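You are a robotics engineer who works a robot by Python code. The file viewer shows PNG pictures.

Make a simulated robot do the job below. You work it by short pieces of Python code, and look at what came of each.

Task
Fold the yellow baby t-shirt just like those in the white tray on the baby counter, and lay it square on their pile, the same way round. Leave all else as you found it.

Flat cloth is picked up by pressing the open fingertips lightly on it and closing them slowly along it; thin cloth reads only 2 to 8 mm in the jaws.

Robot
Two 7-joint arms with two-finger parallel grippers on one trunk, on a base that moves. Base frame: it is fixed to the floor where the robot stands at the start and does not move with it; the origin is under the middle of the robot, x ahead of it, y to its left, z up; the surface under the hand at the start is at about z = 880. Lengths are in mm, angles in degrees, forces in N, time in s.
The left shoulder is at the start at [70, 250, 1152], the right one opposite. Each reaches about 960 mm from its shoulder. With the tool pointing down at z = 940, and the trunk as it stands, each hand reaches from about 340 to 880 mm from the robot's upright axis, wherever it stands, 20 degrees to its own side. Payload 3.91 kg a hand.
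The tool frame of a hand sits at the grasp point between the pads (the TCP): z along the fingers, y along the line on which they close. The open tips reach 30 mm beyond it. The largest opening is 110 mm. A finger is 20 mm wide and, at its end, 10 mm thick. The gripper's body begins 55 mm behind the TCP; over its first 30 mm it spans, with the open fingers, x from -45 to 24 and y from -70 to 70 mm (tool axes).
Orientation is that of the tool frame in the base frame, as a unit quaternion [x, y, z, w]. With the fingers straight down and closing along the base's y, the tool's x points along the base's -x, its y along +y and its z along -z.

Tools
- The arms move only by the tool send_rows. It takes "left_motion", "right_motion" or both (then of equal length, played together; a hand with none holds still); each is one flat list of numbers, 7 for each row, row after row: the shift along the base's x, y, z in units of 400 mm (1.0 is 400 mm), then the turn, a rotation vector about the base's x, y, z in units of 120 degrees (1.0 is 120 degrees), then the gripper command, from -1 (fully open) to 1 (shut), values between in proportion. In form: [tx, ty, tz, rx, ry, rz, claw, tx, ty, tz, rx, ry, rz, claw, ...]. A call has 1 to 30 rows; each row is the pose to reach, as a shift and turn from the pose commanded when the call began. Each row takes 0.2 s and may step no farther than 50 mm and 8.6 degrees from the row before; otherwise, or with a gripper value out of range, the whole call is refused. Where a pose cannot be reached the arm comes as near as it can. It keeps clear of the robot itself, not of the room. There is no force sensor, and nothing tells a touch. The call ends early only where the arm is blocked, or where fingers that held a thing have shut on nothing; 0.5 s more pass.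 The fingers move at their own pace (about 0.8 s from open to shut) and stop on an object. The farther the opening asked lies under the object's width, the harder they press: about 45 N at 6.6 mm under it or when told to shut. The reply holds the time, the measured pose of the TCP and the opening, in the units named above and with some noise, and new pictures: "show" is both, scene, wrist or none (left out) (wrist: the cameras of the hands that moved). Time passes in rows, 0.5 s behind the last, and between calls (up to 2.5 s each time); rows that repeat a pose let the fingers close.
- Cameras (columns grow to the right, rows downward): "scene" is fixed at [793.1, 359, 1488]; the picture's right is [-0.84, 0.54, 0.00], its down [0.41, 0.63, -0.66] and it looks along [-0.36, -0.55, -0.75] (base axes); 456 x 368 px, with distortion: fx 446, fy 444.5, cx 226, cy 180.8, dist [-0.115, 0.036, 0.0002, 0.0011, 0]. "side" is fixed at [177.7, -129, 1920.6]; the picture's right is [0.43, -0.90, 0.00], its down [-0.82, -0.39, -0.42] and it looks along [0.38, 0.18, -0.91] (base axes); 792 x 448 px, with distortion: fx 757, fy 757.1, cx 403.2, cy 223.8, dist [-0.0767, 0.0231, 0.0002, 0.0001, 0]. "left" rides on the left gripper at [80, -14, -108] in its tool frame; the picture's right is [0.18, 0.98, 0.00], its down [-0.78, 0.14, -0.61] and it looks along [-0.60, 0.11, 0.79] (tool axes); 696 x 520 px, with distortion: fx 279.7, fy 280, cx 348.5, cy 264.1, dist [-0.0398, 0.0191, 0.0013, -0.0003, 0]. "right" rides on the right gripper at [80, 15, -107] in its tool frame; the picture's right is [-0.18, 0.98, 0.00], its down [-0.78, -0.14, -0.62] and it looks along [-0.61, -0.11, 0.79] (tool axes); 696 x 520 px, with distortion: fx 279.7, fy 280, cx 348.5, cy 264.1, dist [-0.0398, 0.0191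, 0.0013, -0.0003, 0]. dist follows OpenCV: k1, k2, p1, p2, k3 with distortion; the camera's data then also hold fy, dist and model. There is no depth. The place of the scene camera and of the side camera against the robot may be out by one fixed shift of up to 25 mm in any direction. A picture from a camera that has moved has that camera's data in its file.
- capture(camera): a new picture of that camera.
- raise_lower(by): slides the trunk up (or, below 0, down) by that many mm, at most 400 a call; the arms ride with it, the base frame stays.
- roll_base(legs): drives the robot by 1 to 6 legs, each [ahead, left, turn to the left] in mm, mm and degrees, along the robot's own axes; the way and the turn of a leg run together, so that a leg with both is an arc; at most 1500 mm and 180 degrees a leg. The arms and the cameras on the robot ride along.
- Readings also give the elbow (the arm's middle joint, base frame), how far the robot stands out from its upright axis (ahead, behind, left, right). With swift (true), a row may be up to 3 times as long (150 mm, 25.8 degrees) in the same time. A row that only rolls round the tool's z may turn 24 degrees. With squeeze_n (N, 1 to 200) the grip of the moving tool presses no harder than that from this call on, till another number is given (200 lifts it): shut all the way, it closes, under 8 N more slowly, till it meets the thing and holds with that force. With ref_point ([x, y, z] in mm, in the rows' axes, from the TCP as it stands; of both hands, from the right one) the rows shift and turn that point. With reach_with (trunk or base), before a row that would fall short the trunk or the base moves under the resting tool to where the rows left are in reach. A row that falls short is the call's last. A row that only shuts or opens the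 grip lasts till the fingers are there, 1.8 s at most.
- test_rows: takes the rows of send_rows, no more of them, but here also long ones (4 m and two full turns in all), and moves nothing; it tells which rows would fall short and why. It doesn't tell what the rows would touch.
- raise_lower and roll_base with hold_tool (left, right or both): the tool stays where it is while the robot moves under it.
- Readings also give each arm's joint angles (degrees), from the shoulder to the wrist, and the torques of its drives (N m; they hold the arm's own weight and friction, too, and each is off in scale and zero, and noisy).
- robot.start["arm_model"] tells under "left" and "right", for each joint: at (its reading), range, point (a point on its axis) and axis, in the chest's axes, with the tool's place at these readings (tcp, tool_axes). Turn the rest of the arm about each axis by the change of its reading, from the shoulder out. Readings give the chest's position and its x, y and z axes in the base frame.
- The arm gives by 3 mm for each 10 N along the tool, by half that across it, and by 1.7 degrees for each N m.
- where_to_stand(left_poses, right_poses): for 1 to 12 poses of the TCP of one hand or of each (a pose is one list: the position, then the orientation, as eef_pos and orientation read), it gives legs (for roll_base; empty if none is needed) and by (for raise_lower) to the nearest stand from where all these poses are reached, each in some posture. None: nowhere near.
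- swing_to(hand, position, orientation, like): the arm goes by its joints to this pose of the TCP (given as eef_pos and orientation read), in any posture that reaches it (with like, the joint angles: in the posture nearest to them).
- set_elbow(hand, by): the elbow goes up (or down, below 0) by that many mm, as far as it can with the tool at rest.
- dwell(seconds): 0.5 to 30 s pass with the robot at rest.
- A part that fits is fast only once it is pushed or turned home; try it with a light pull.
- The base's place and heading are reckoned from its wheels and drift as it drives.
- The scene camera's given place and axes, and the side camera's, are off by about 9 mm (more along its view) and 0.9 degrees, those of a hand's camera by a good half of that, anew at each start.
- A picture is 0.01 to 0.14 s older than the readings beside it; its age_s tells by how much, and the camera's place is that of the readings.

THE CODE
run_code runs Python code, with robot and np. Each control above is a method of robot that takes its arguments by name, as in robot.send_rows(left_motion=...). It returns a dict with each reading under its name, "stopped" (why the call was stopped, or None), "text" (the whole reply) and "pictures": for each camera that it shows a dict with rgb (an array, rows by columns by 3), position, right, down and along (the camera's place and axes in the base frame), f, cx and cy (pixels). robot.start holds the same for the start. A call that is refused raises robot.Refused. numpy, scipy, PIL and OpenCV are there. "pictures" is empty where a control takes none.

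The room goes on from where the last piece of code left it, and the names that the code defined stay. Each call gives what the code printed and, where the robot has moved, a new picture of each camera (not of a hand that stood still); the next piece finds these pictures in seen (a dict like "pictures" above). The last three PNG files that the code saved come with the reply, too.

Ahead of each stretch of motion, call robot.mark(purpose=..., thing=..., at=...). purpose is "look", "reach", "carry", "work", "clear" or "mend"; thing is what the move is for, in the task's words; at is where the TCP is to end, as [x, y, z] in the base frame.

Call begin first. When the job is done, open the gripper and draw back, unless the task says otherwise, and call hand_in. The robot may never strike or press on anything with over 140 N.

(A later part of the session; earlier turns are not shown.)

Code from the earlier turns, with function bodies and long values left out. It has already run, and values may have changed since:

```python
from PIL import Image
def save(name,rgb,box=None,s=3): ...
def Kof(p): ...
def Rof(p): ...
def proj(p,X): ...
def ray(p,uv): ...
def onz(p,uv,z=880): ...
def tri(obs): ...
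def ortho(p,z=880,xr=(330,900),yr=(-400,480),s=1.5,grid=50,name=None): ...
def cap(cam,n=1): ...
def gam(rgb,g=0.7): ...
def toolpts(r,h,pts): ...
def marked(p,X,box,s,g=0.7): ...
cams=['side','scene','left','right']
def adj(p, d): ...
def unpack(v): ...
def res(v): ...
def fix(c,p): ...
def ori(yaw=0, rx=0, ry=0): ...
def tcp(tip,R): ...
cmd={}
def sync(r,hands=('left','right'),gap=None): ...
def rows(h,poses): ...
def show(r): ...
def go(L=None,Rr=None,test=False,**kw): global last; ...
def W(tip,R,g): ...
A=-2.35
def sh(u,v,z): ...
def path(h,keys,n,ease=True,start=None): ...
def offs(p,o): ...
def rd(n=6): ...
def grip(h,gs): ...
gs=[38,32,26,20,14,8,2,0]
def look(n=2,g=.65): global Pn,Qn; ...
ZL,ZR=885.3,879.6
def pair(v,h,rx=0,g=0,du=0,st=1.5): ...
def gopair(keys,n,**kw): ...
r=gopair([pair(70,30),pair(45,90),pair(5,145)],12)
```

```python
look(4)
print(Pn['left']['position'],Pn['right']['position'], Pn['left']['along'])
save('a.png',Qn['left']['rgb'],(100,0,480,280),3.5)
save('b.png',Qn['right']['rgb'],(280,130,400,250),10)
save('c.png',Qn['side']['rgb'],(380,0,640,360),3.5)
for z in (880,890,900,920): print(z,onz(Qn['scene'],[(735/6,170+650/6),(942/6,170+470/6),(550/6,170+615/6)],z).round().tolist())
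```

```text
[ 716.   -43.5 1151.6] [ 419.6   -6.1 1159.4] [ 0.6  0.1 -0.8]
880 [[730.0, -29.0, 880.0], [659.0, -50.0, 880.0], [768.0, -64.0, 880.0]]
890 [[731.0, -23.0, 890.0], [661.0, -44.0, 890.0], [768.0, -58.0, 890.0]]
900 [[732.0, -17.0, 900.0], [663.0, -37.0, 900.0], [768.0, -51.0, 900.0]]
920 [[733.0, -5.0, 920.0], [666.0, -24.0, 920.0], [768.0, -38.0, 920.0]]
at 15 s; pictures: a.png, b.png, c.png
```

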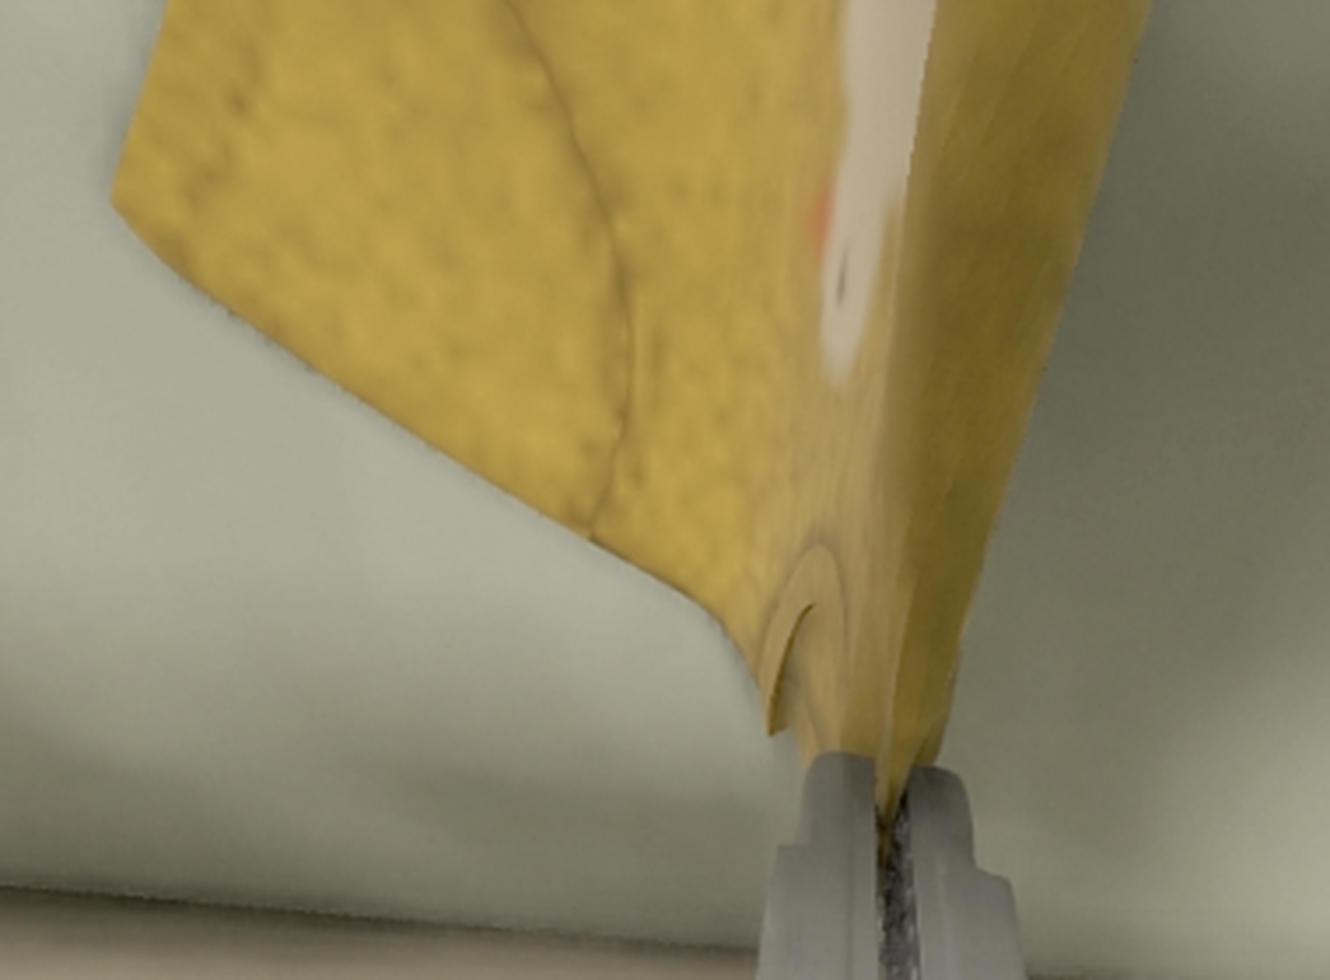

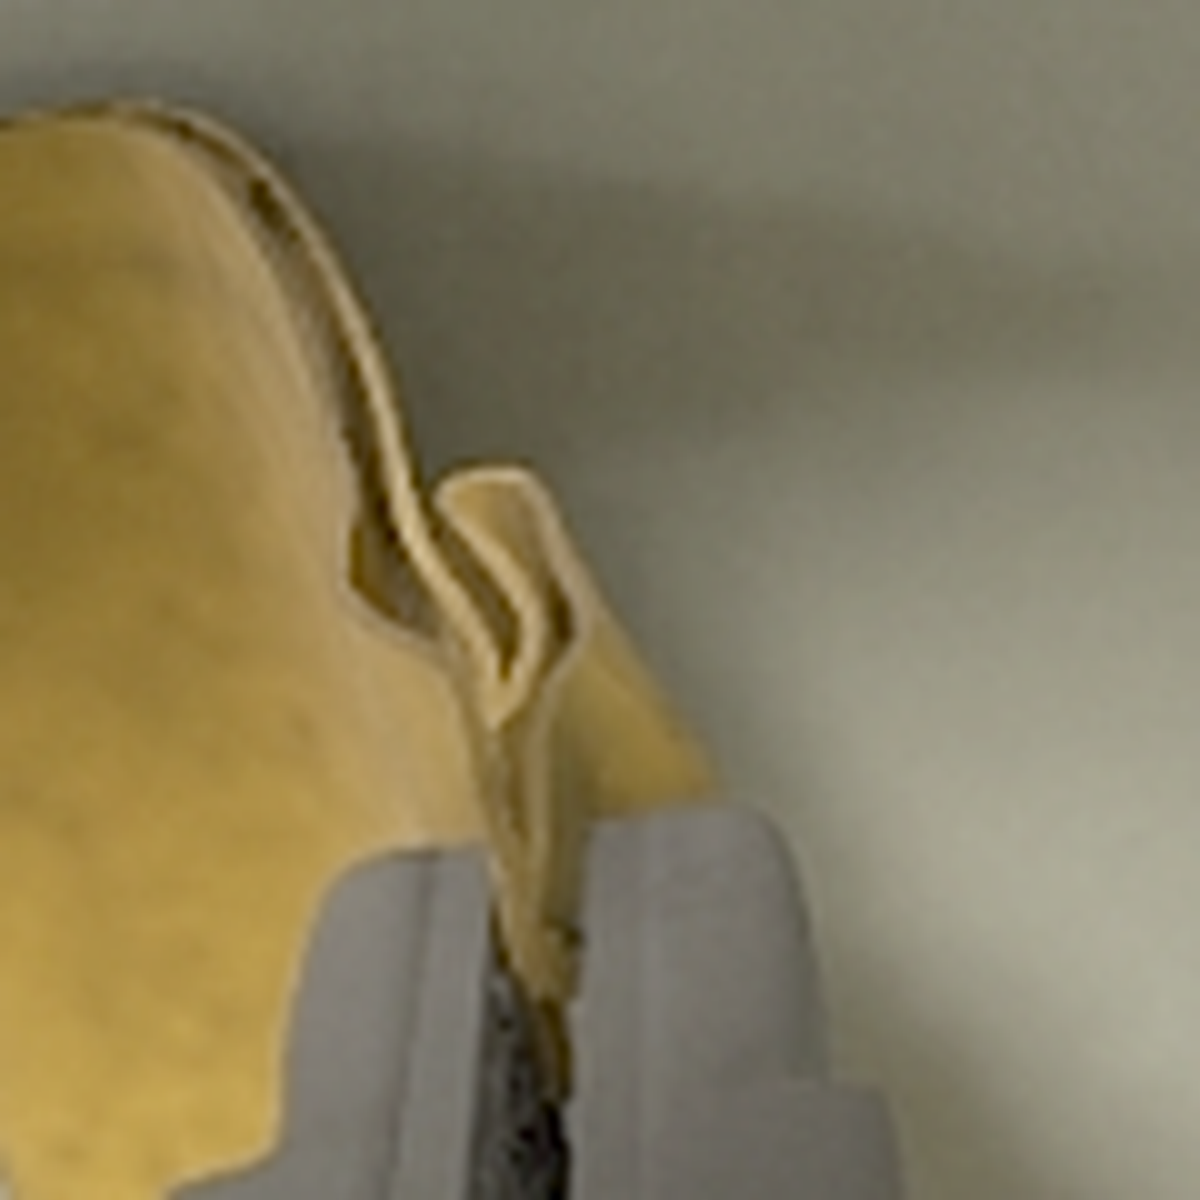

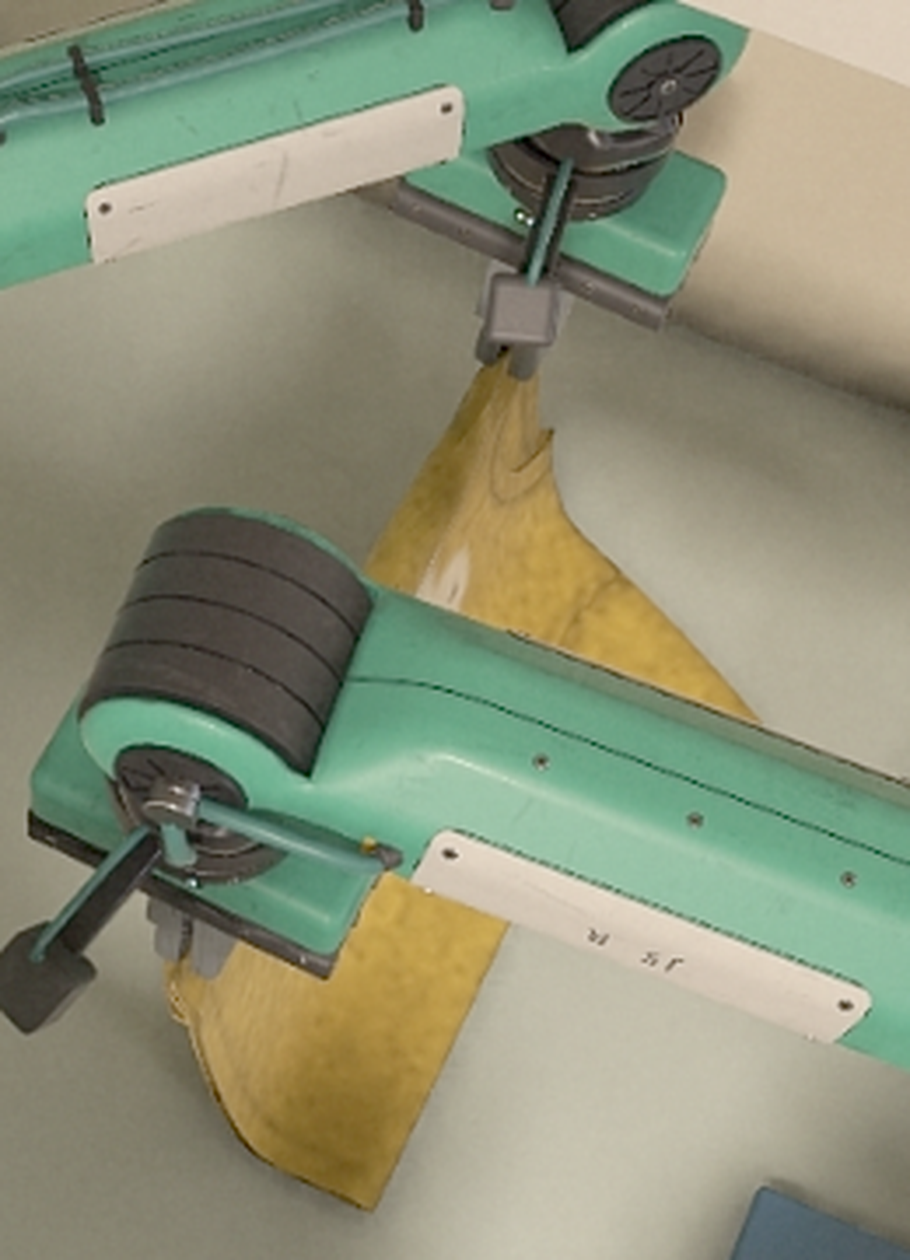

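```python
robot.mark(purpose='work',thing='yellow baby t-shirt',at=[800,55,965])
r=gopair([pair(38,114,-3),pair(70,86,-7),pair(102,55,-10)],10)
look(3)
save('a.png',Qn['scene']['rgb'],(0,170,260,368),5)
save('b.png',Qn['right']['rgb'],(130,130,450,340),4)
```

```text
t 17.6 stopped None
left tcp [799.9, 60.0, 969.9] err [-0.8 -0.7  0.1] rot [ 0.2  0.2 -0.1] gap 3.5 elbow [516.2, 334.1, 1151.0] 
   q [90.0, 17.7, -88.2, 61.9, 96.1, -84.9, 41.5] tq [31.23, -0.53, 9.63, -0.46, 0.29, 0.4, 0.13]
right tcp [502.8, 71.3, 961.9] err [-0.6 -0.6 -2.2] rot [ 0.2 -0.   0.2] gap 3.0 elbow [528.9, -265.9, 1174.1] 
   q [93.6, 2.5, -93.2, 100.7, -85.9, 96.0, -79.6] tq [23.71, -0.05, 10.15, -1.22, 0.16, 0.34, 0.07]
at 18 s; pictures: scene, right, left, side, a.png, b.png
```

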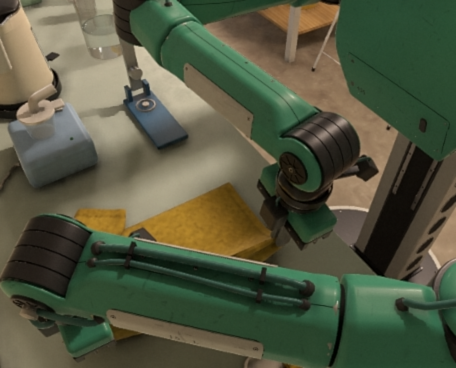

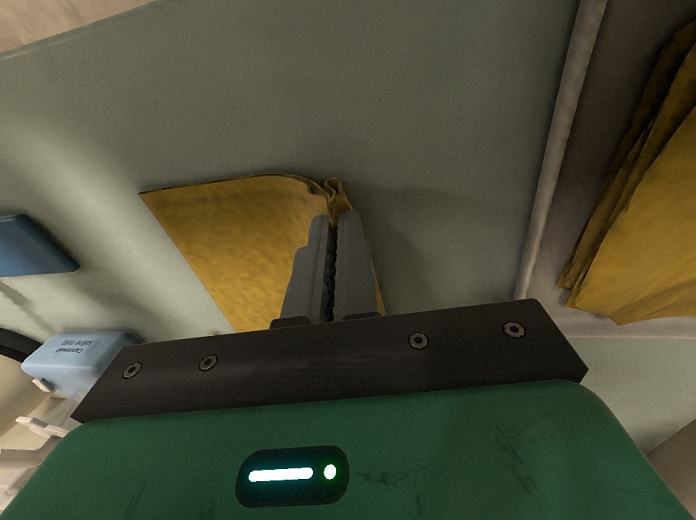

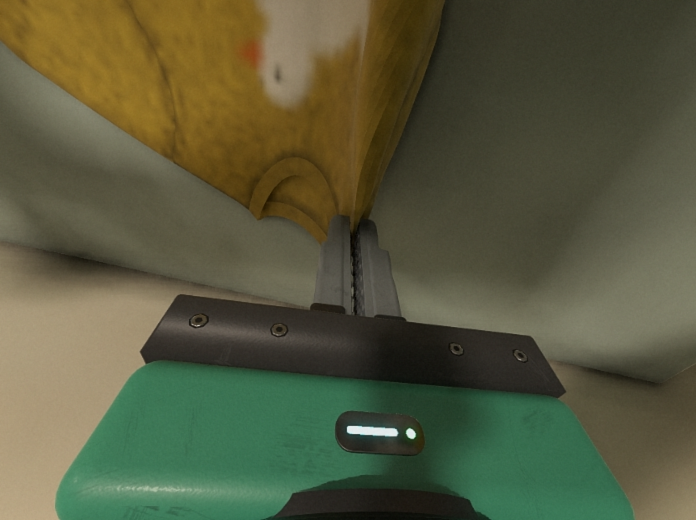

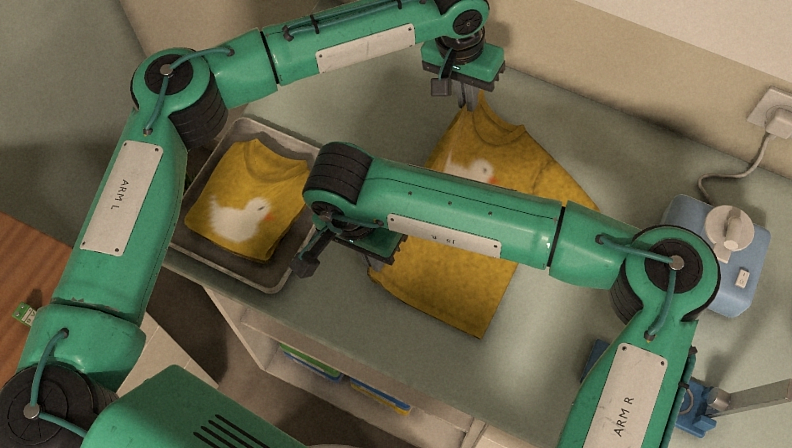

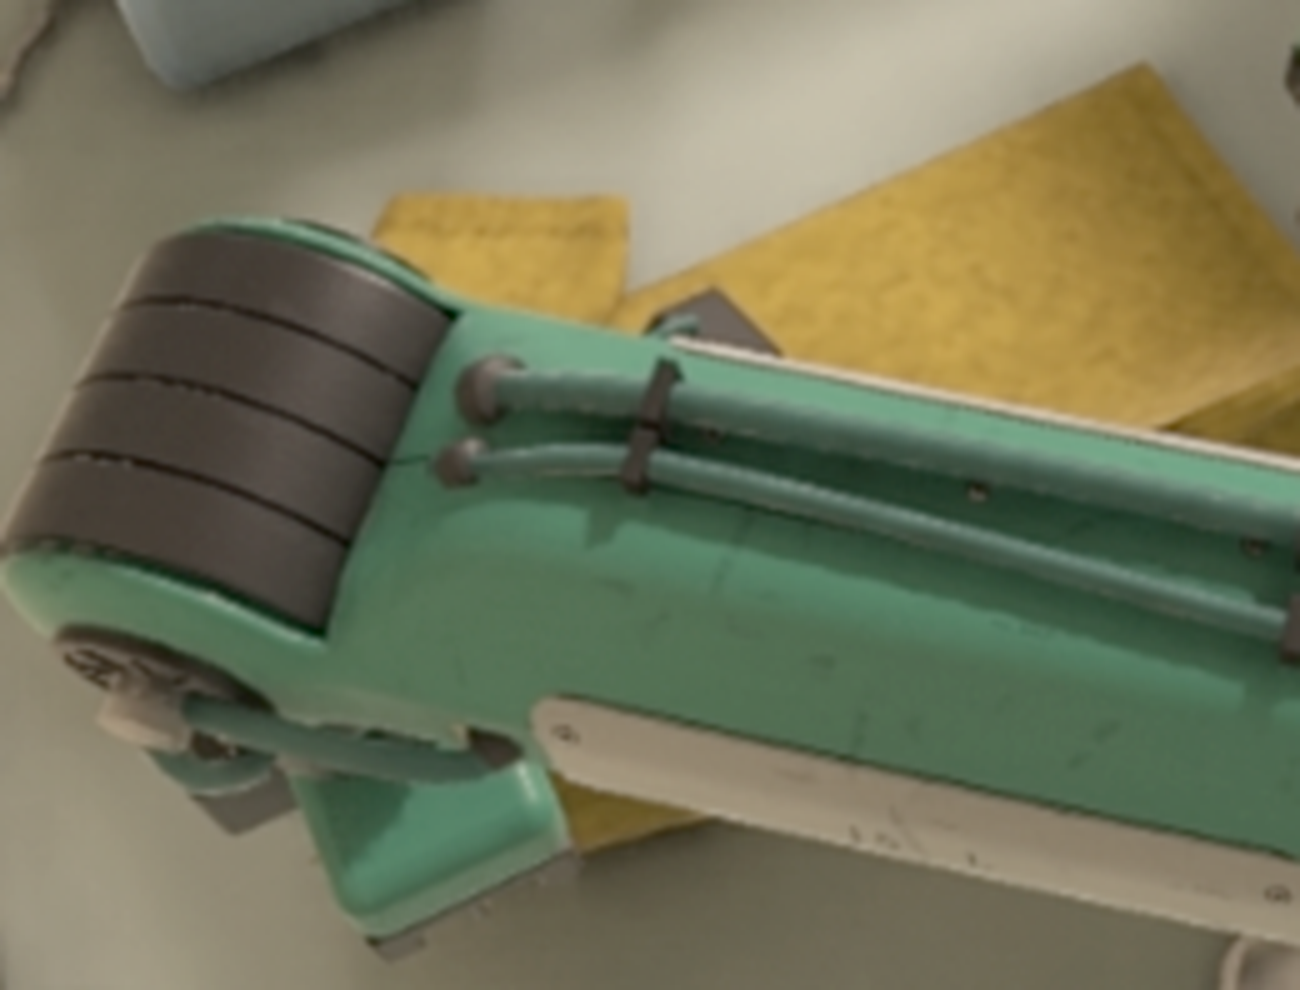

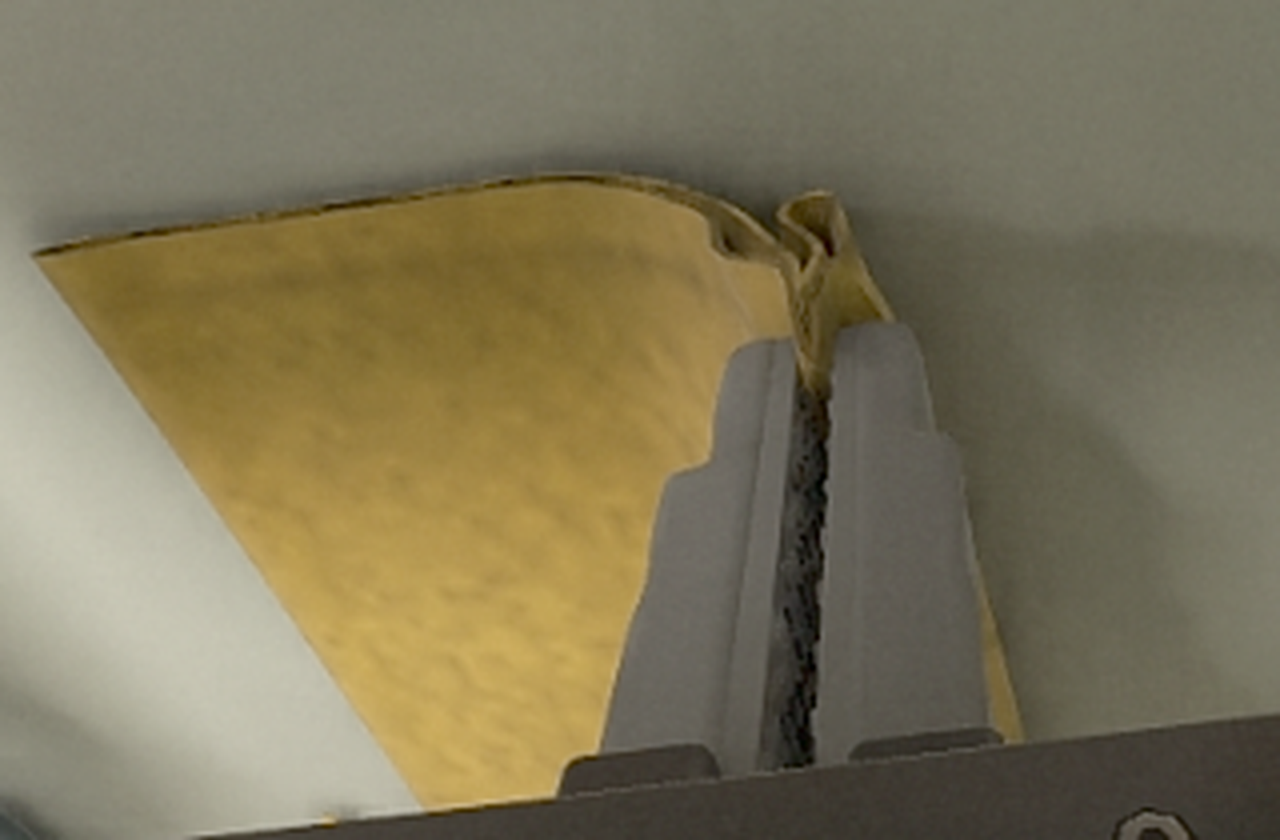

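```python
robot.mark(purpose='work',thing='yellow baby t-shirt',at=[803,115,922])
r=gopair([pair(115,40,-13),pair(137,22,-16),pair(154,8,-17)],8)
look(3)
save('a.png',Qn['left']['rgb'],(0,0,520,320),2.6)
save('b.png',Qn['right']['rgb'],(100,130,450,340),4)
```

```text
t 20.5 stopped None
left tcp [801.6, 115.6, 922.2] err [-1.2 -0.6  0.2] rot [ 0.2 -0.  -0.1] gap 3.5 elbow [496.0, 384.9, 1112.0] 
   q [83.8, 25.4, -85.0, 64.6, 97.0, -79.1, 35.1] tq [30.8, -0.47, 8.69, 0.26, 0.4, 0.6, 0.09]
right tcp [505.1, 127.0, 914.0] err [-0.4 -0.4 -2.3] rot [ 0.2 -0.2  0.2] gap 3.0 elbow [520.9, -185.0, 1153.0] 
   q [90.9, -9.2, -98.5, 87.5, -87.3, 98.2, -81.1] tq [23.24, -0.14, 10.26, -1.44, 0.13, 0.35, 0.09]
at 20 s; pictures: scene, right, left, side, a.png, b.png
```

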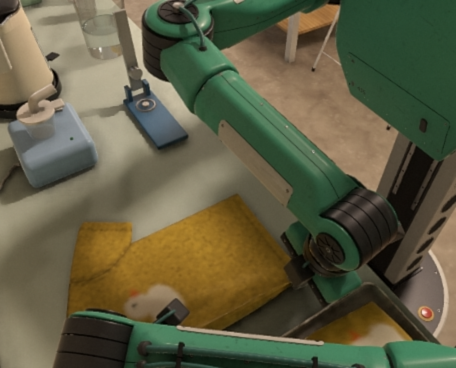

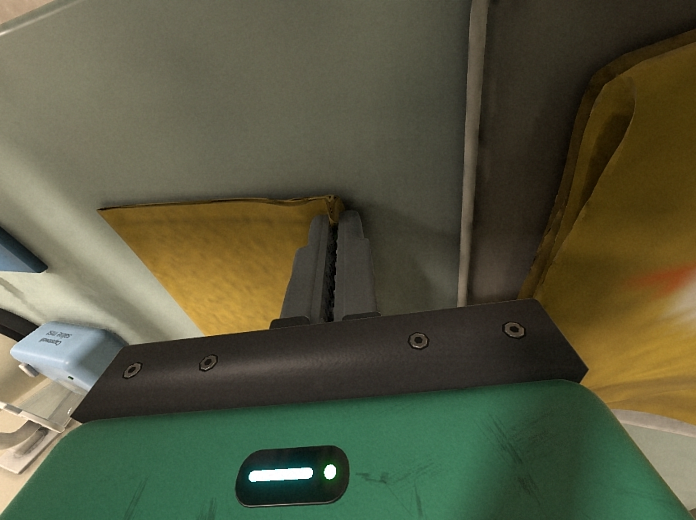

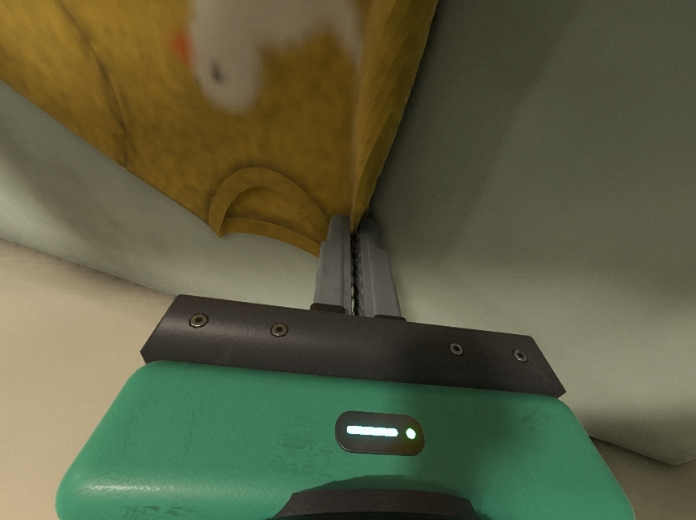

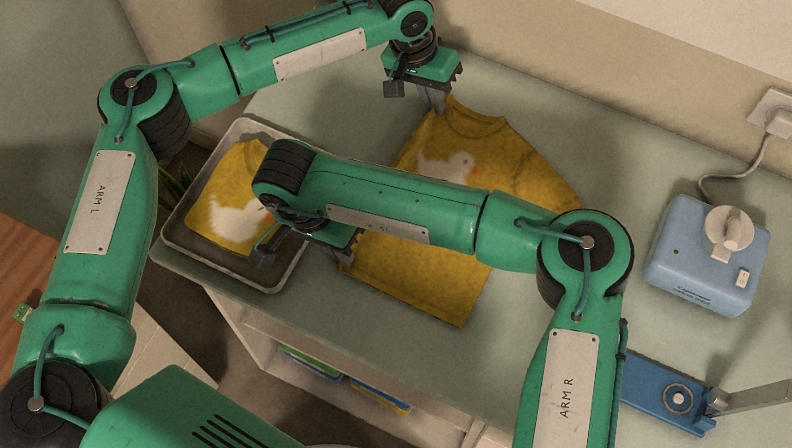

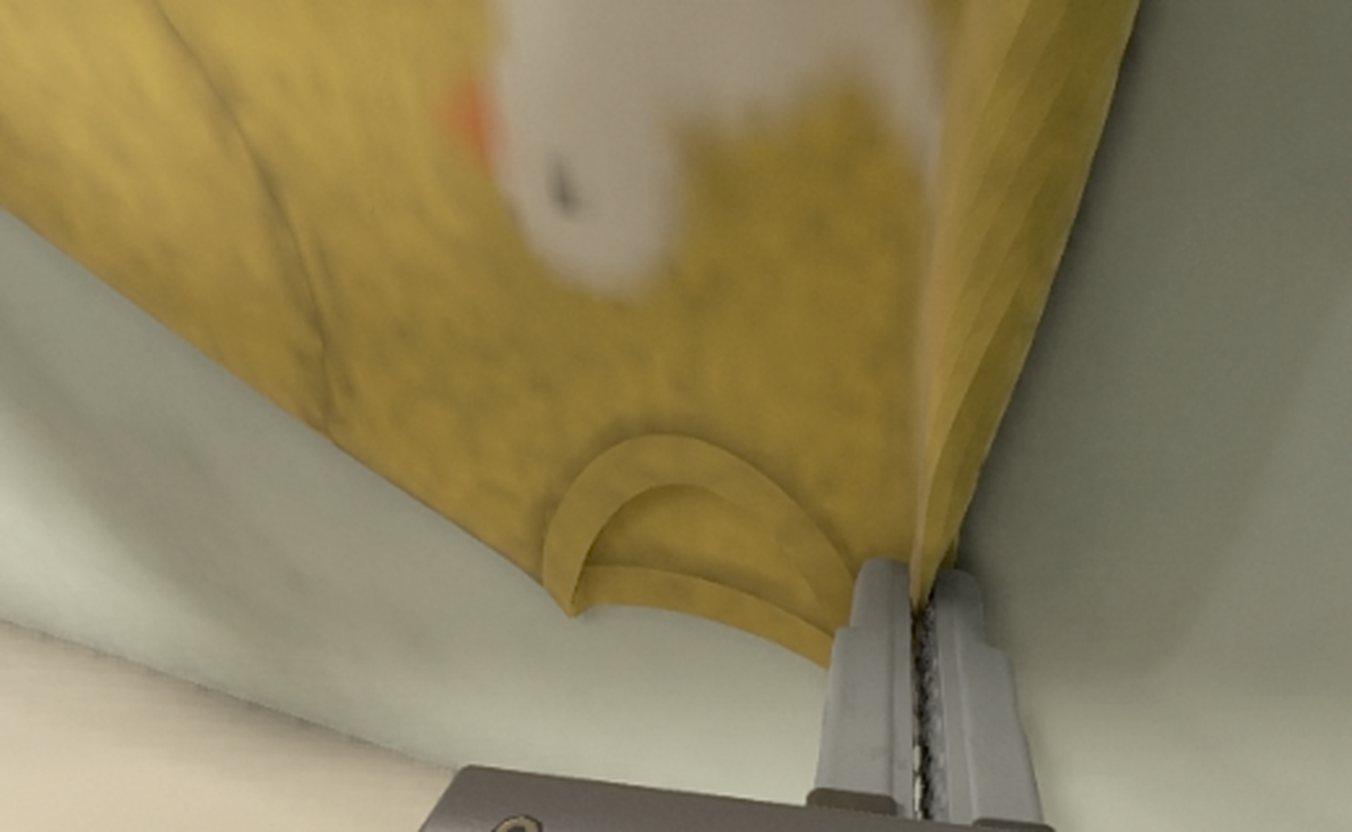

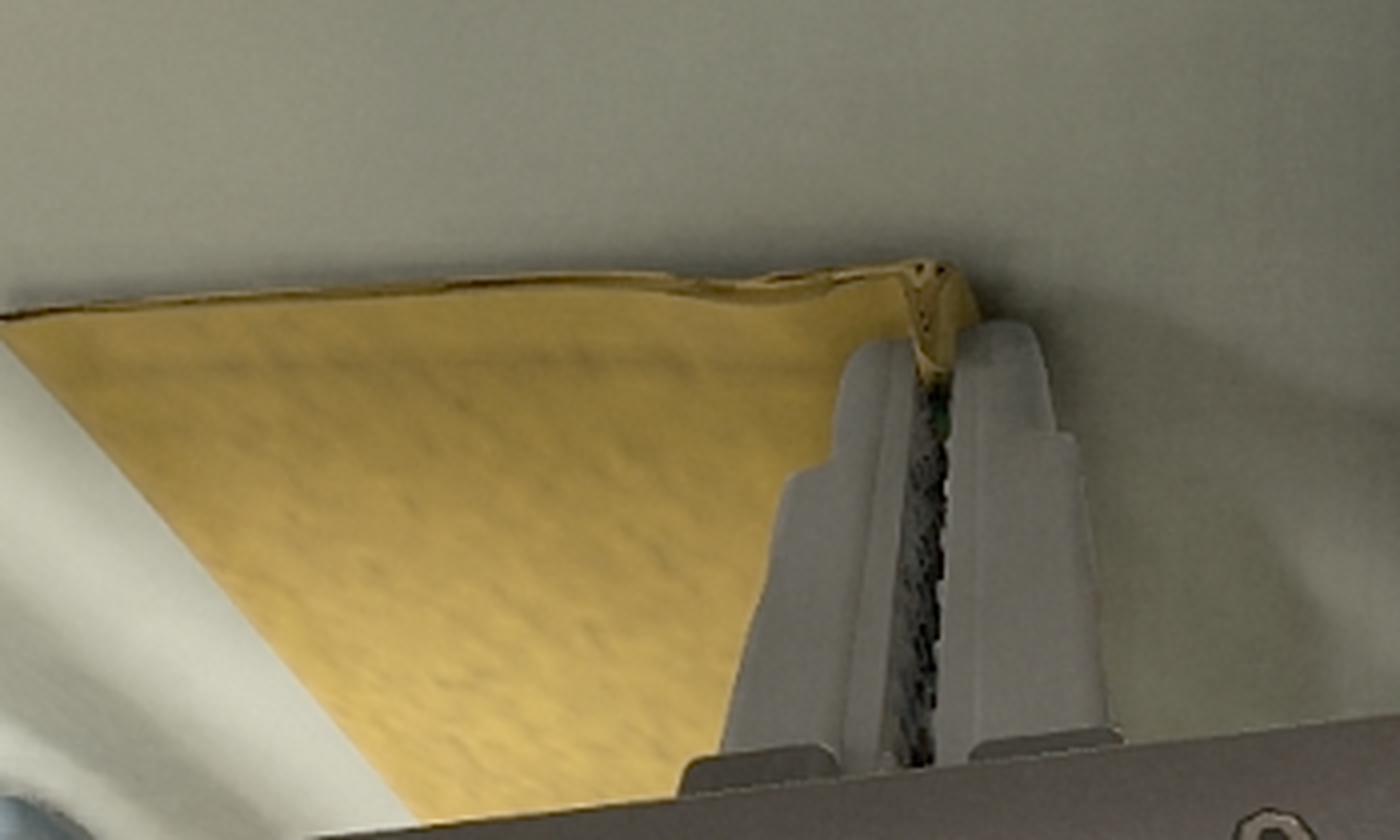

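```python
robot.mark(purpose='clear',thing='yellow baby t-shirt',at=[803,130,960])
ks=[pair(158,11,-17,12),pair(163,14,-17,24),pair(166,18,-17,28),pair(170,32,-15,32),pair(166,52,-12,36)]
L=[k[0] for k in ks]; Rr=[k[1] for k in ks]
end=[pair(130,68,-7,44,st=0),pair(60,68,-2,44,st=0),pair(22,58,0,44,st=0)]
L+=path('left',[k[0] for k in end],7,start=L[-1]); Rr+=path('right',[k[1] for k in end],7,start=Rr[-1])
r=go(L,Rr)
look(3)
Image.fromarray(np.hstack([ortho(Qn[c],882,(440,880),(-200,200),1.7) for c in ('side','scene')])).save('a.png')
Image.fromarray(np.hstack([ortho(Qn[c],882,(440,880),(-200,200),1.7) for c in ('left','right')])).save('b.png')
```

```text
t 24.2 stopped None
left tcp [795.6, -25.3, 973.1] err [-0.3 -0.9 -0.2] rot [ 0.   0.2 -0.1] gap 43.2 elbow [529.0, 237.0, 1162.9] 
   q [91.8, 3.7, -90.9, 52.0, 91.8, -90.4, 45.8] tq [31.37, 0.32, 8.03, 0.32, 0.23, 0.43, 0.04]
right tcp [501.7, -14.1, 965.8] err [ 0.1 -0.8 -1.8] rot [ 0.1 -0.   0.2] gap 42.4 elbow [512.9, -385.1, 1159.1] 
   q [91.3, 19.7, -90.2, 115.3, -89.1, 89.6, -82.1] tq [23.51, -0.8, 9.98, -1.33, -0.01, 0.15, 0.07]
at 24 s; pictures: scene, right, left, side, a.png, b.png
```

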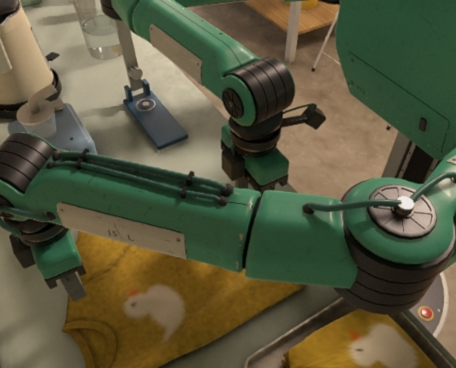

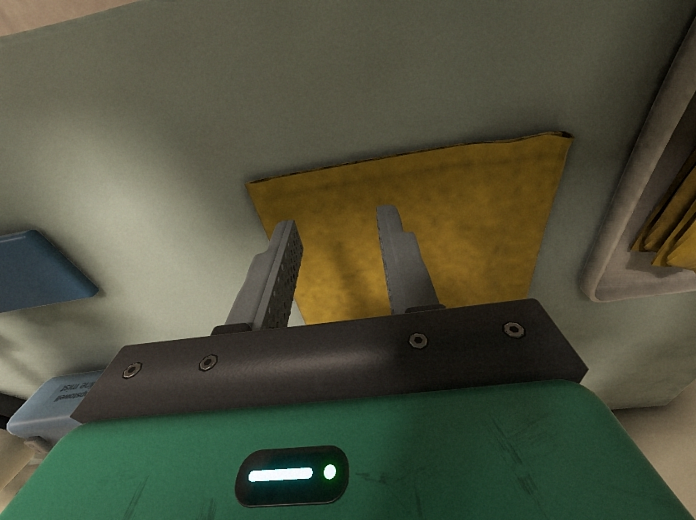

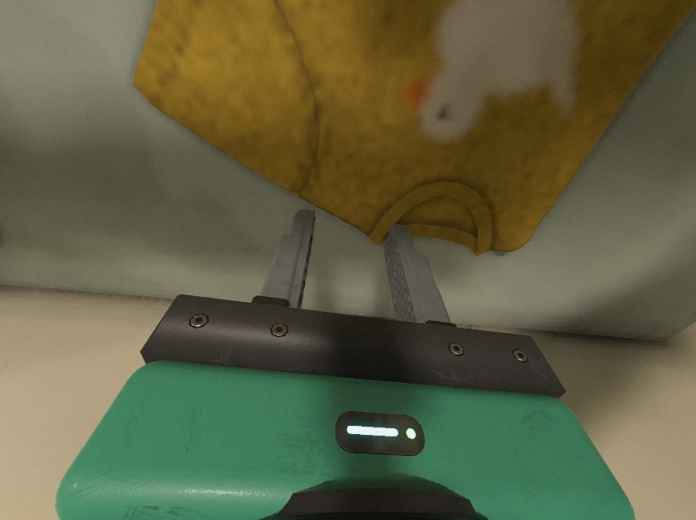

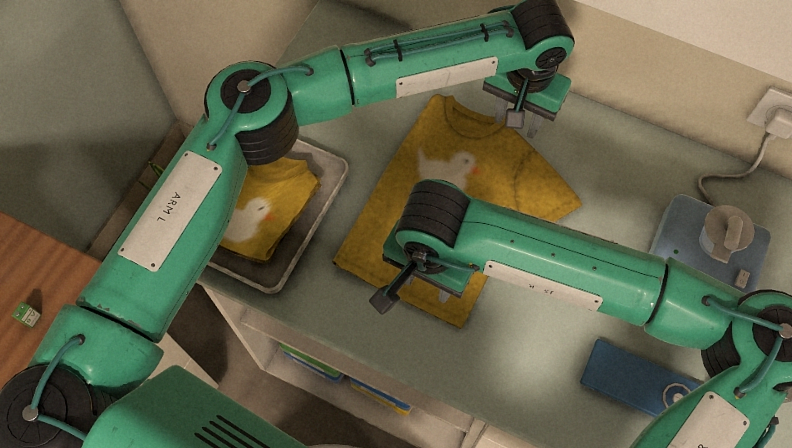

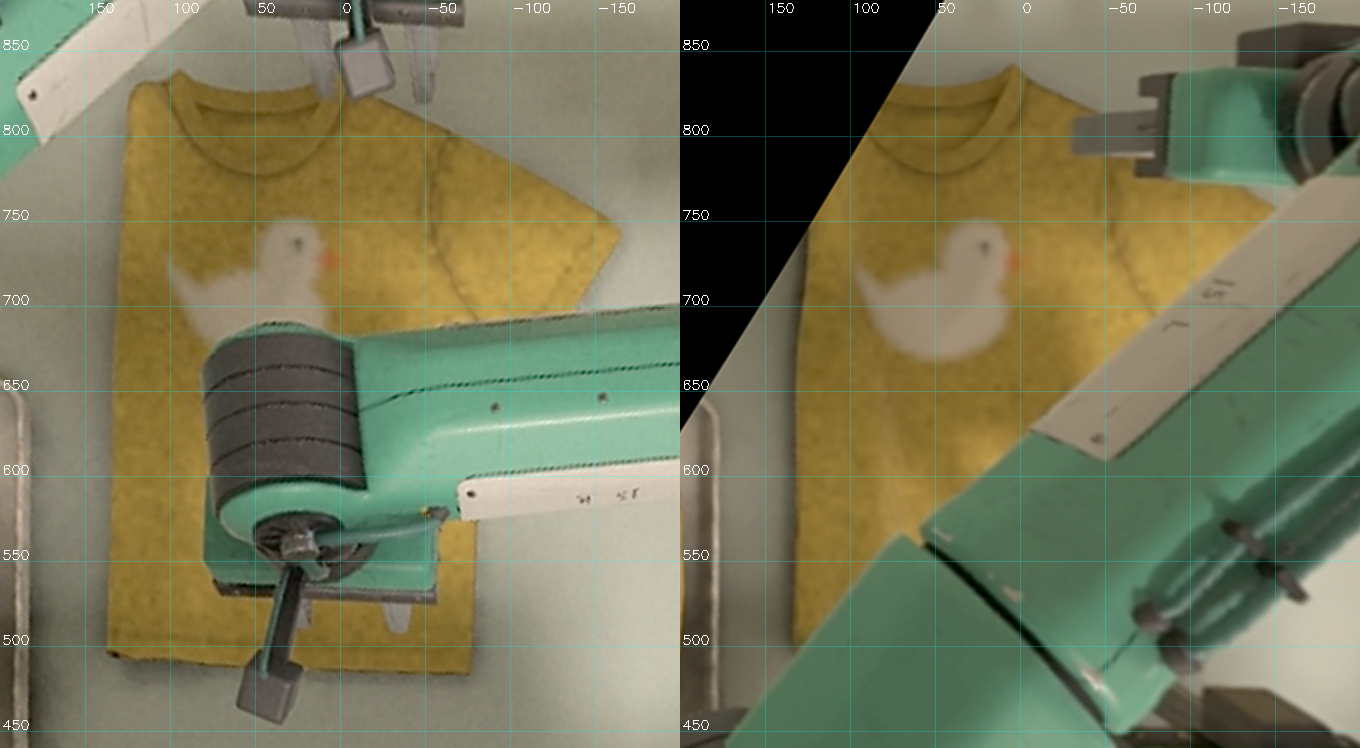

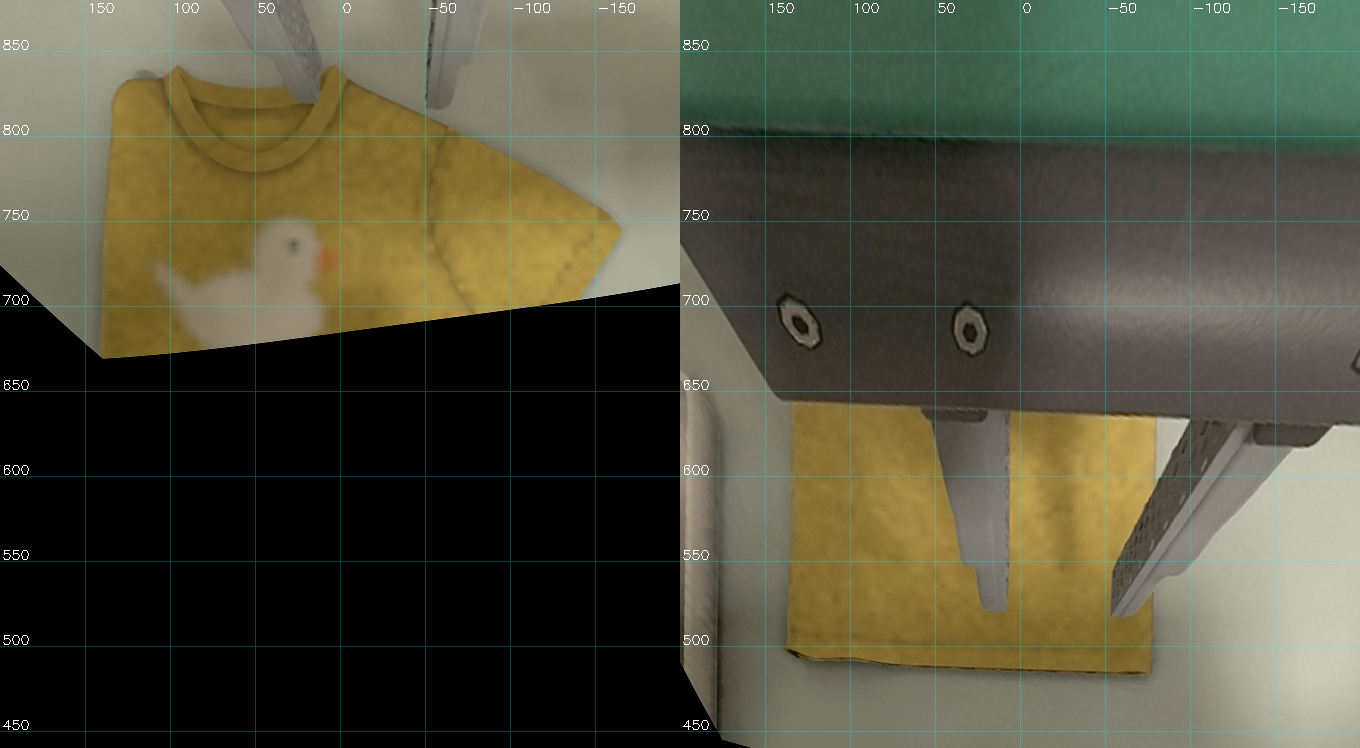

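```python
robot.mark(purpose='reach',thing='yellow baby t-shirt',at=[503,-18,910])
r=robot.set_elbow(hand='right',by=60); show(r)
O=np.array([487.5,57.3]); A=-1.6; U=np.array([np.cos(np.radians(A)),np.sin(np.radians(A))]); V=np.array([-U[1],U[0]])
print(sh(312,-75,0),sh(18,-75,0))
if r['right_elbow'][2]>1195:
    r=go(path('left',[W(sh(312,-74.5,883.8),ori(A),44)],6),path('right',[W(sh(18,-74.5,880),ori(A),44)],6))
```

```text
t 25.0 stopped None
left tcp [795.4, -25.1, 973.3] err [-0.5 -0.7  0. ] rot [ 0.   0.2 -0.1] gap 43.2 elbow [529.0, 237.0, 1162.9] 
   q [91.7, 3.6, -90.9, 51.9, 91.8, -90.3, 45.8] tq [31.23, -0.29, 7.59, -0.61, 0.29, 0.35, 0.01]
right tcp [500.7, -13.9, 965.5] err [-0.9 -0.6 -2.1] rot [ 0.2 -0.   0.2] gap 42.4 elbow [509.1, -381.0, 1213.9] 
   q [99.7, 19.1, -98.8, 115.5, -84.3, 80.9, -82.5] tq [22.29, 0.08, 10.09, -2.55, 0.01, 0.15, 0.02]
[797.3 -26.4   0. ] [503.4 -18.2   0. ]
t 26.6 stopped None
left tcp [796.8, -27.3, 915.2] err [-0.5 -1.4  1.4] rot [ 0.   0.2 -0.2] gap 43.2 elbow [528.9, 232.0, 1133.9] 
   q [87.7, 2.9, -93.2, 50.4, 90.4, -85.9, 45.7] tq [29.34, -0.97, 6.72, -0.59, 0.31, 0.33, 0.03]
right tcp [502.6, -18.4, 909.5] err [-0.8 -0.7 -0.5] rot [ 0.1  0.1 -0.1] gap 42.4 elbow [513.0, -380.1, 1179.0] 
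   q [94.8, 19.0, -102.8, 114.9, -90.8, 77.8, -82.7] tq [21.06, -1.87, 7.84, -1.41, -0.06, -0.12, 0.11]
at 27 s; pictures: scene, right, left, side
```

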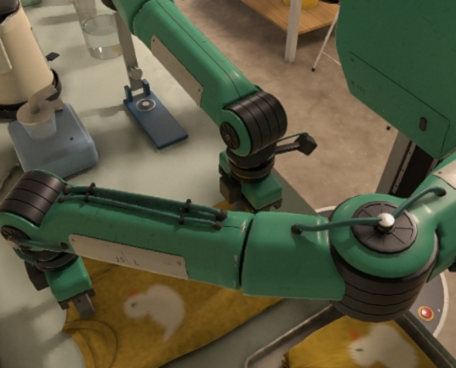

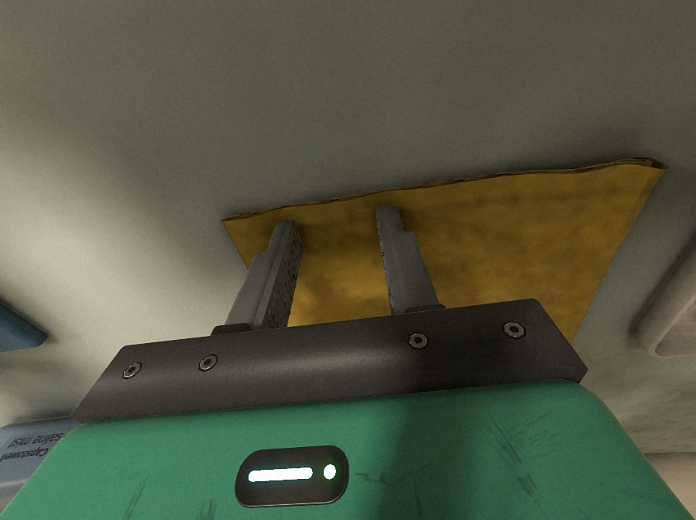

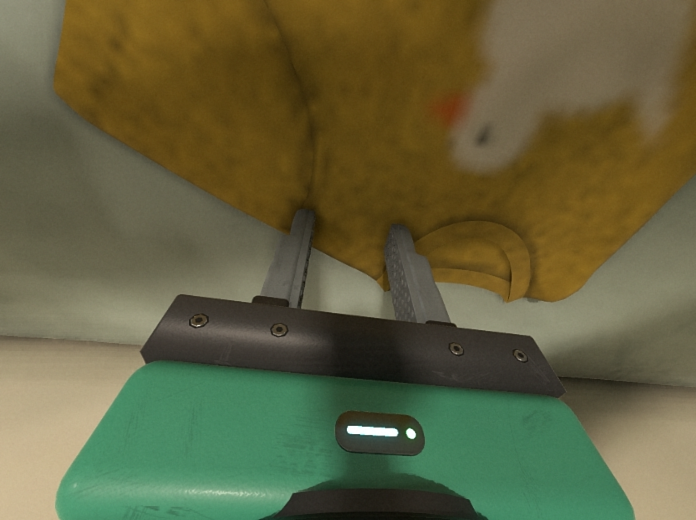

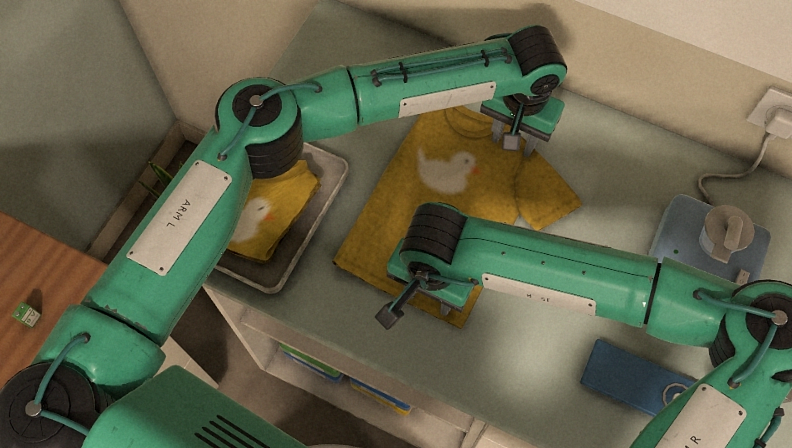

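```python
robot.mark(purpose='work',thing='yellow baby t-shirt',at=[798,-7,914])
gs=[40,35,30,25,20,15,10,5,0,0]
sft=[min((44-g)/2,20) for g in gs]
r=go([W(sh(312,-74.5+s,883.8),ori(A),g) for g,s in zip(gs,sft)],[W(sh(18,-74.5+s,880),ori(A),g) for g,s in zip(gs,sft)])
look(3)
Image.fromarray(np.vstack([marked(Pn['right'],None,(220,130,660,290),3,.55),marked(Pn['left'],None,(160,130,600,320),3,.55)])).save('a.png')
```

```text
t 29.2 stopped None
left tcp [797.4, -7.6, 915.2] err [-0.5 -1.7  1.4] rot [ 0.   0.1 -0. ] gap 3.5 elbow [528.1, 250.0, 1135.1] 
   q [87.5, 5.5, -93.0, 52.8, 90.0, -85.9, 45.7] tq [28.88, 0.19, 6.29, -0.61, -0.15, 0.23, -0.03]
right tcp [503.6, 0.9, 909.5] err [-0.4 -1.4 -0.5] rot [ 0.2 -0.   0.1] gap 3.0 elbow [518.0, -361.0, 1181.0] 
   q [94.9, 16.2, -102.9, 112.8, -90.4, 77.4, -82.2] tq [20.93, -1.6, 8.4, -1.8, -0.02, -0.02, 0.05]
at 29 s; pictures: scene, right, left, side, a.png
```

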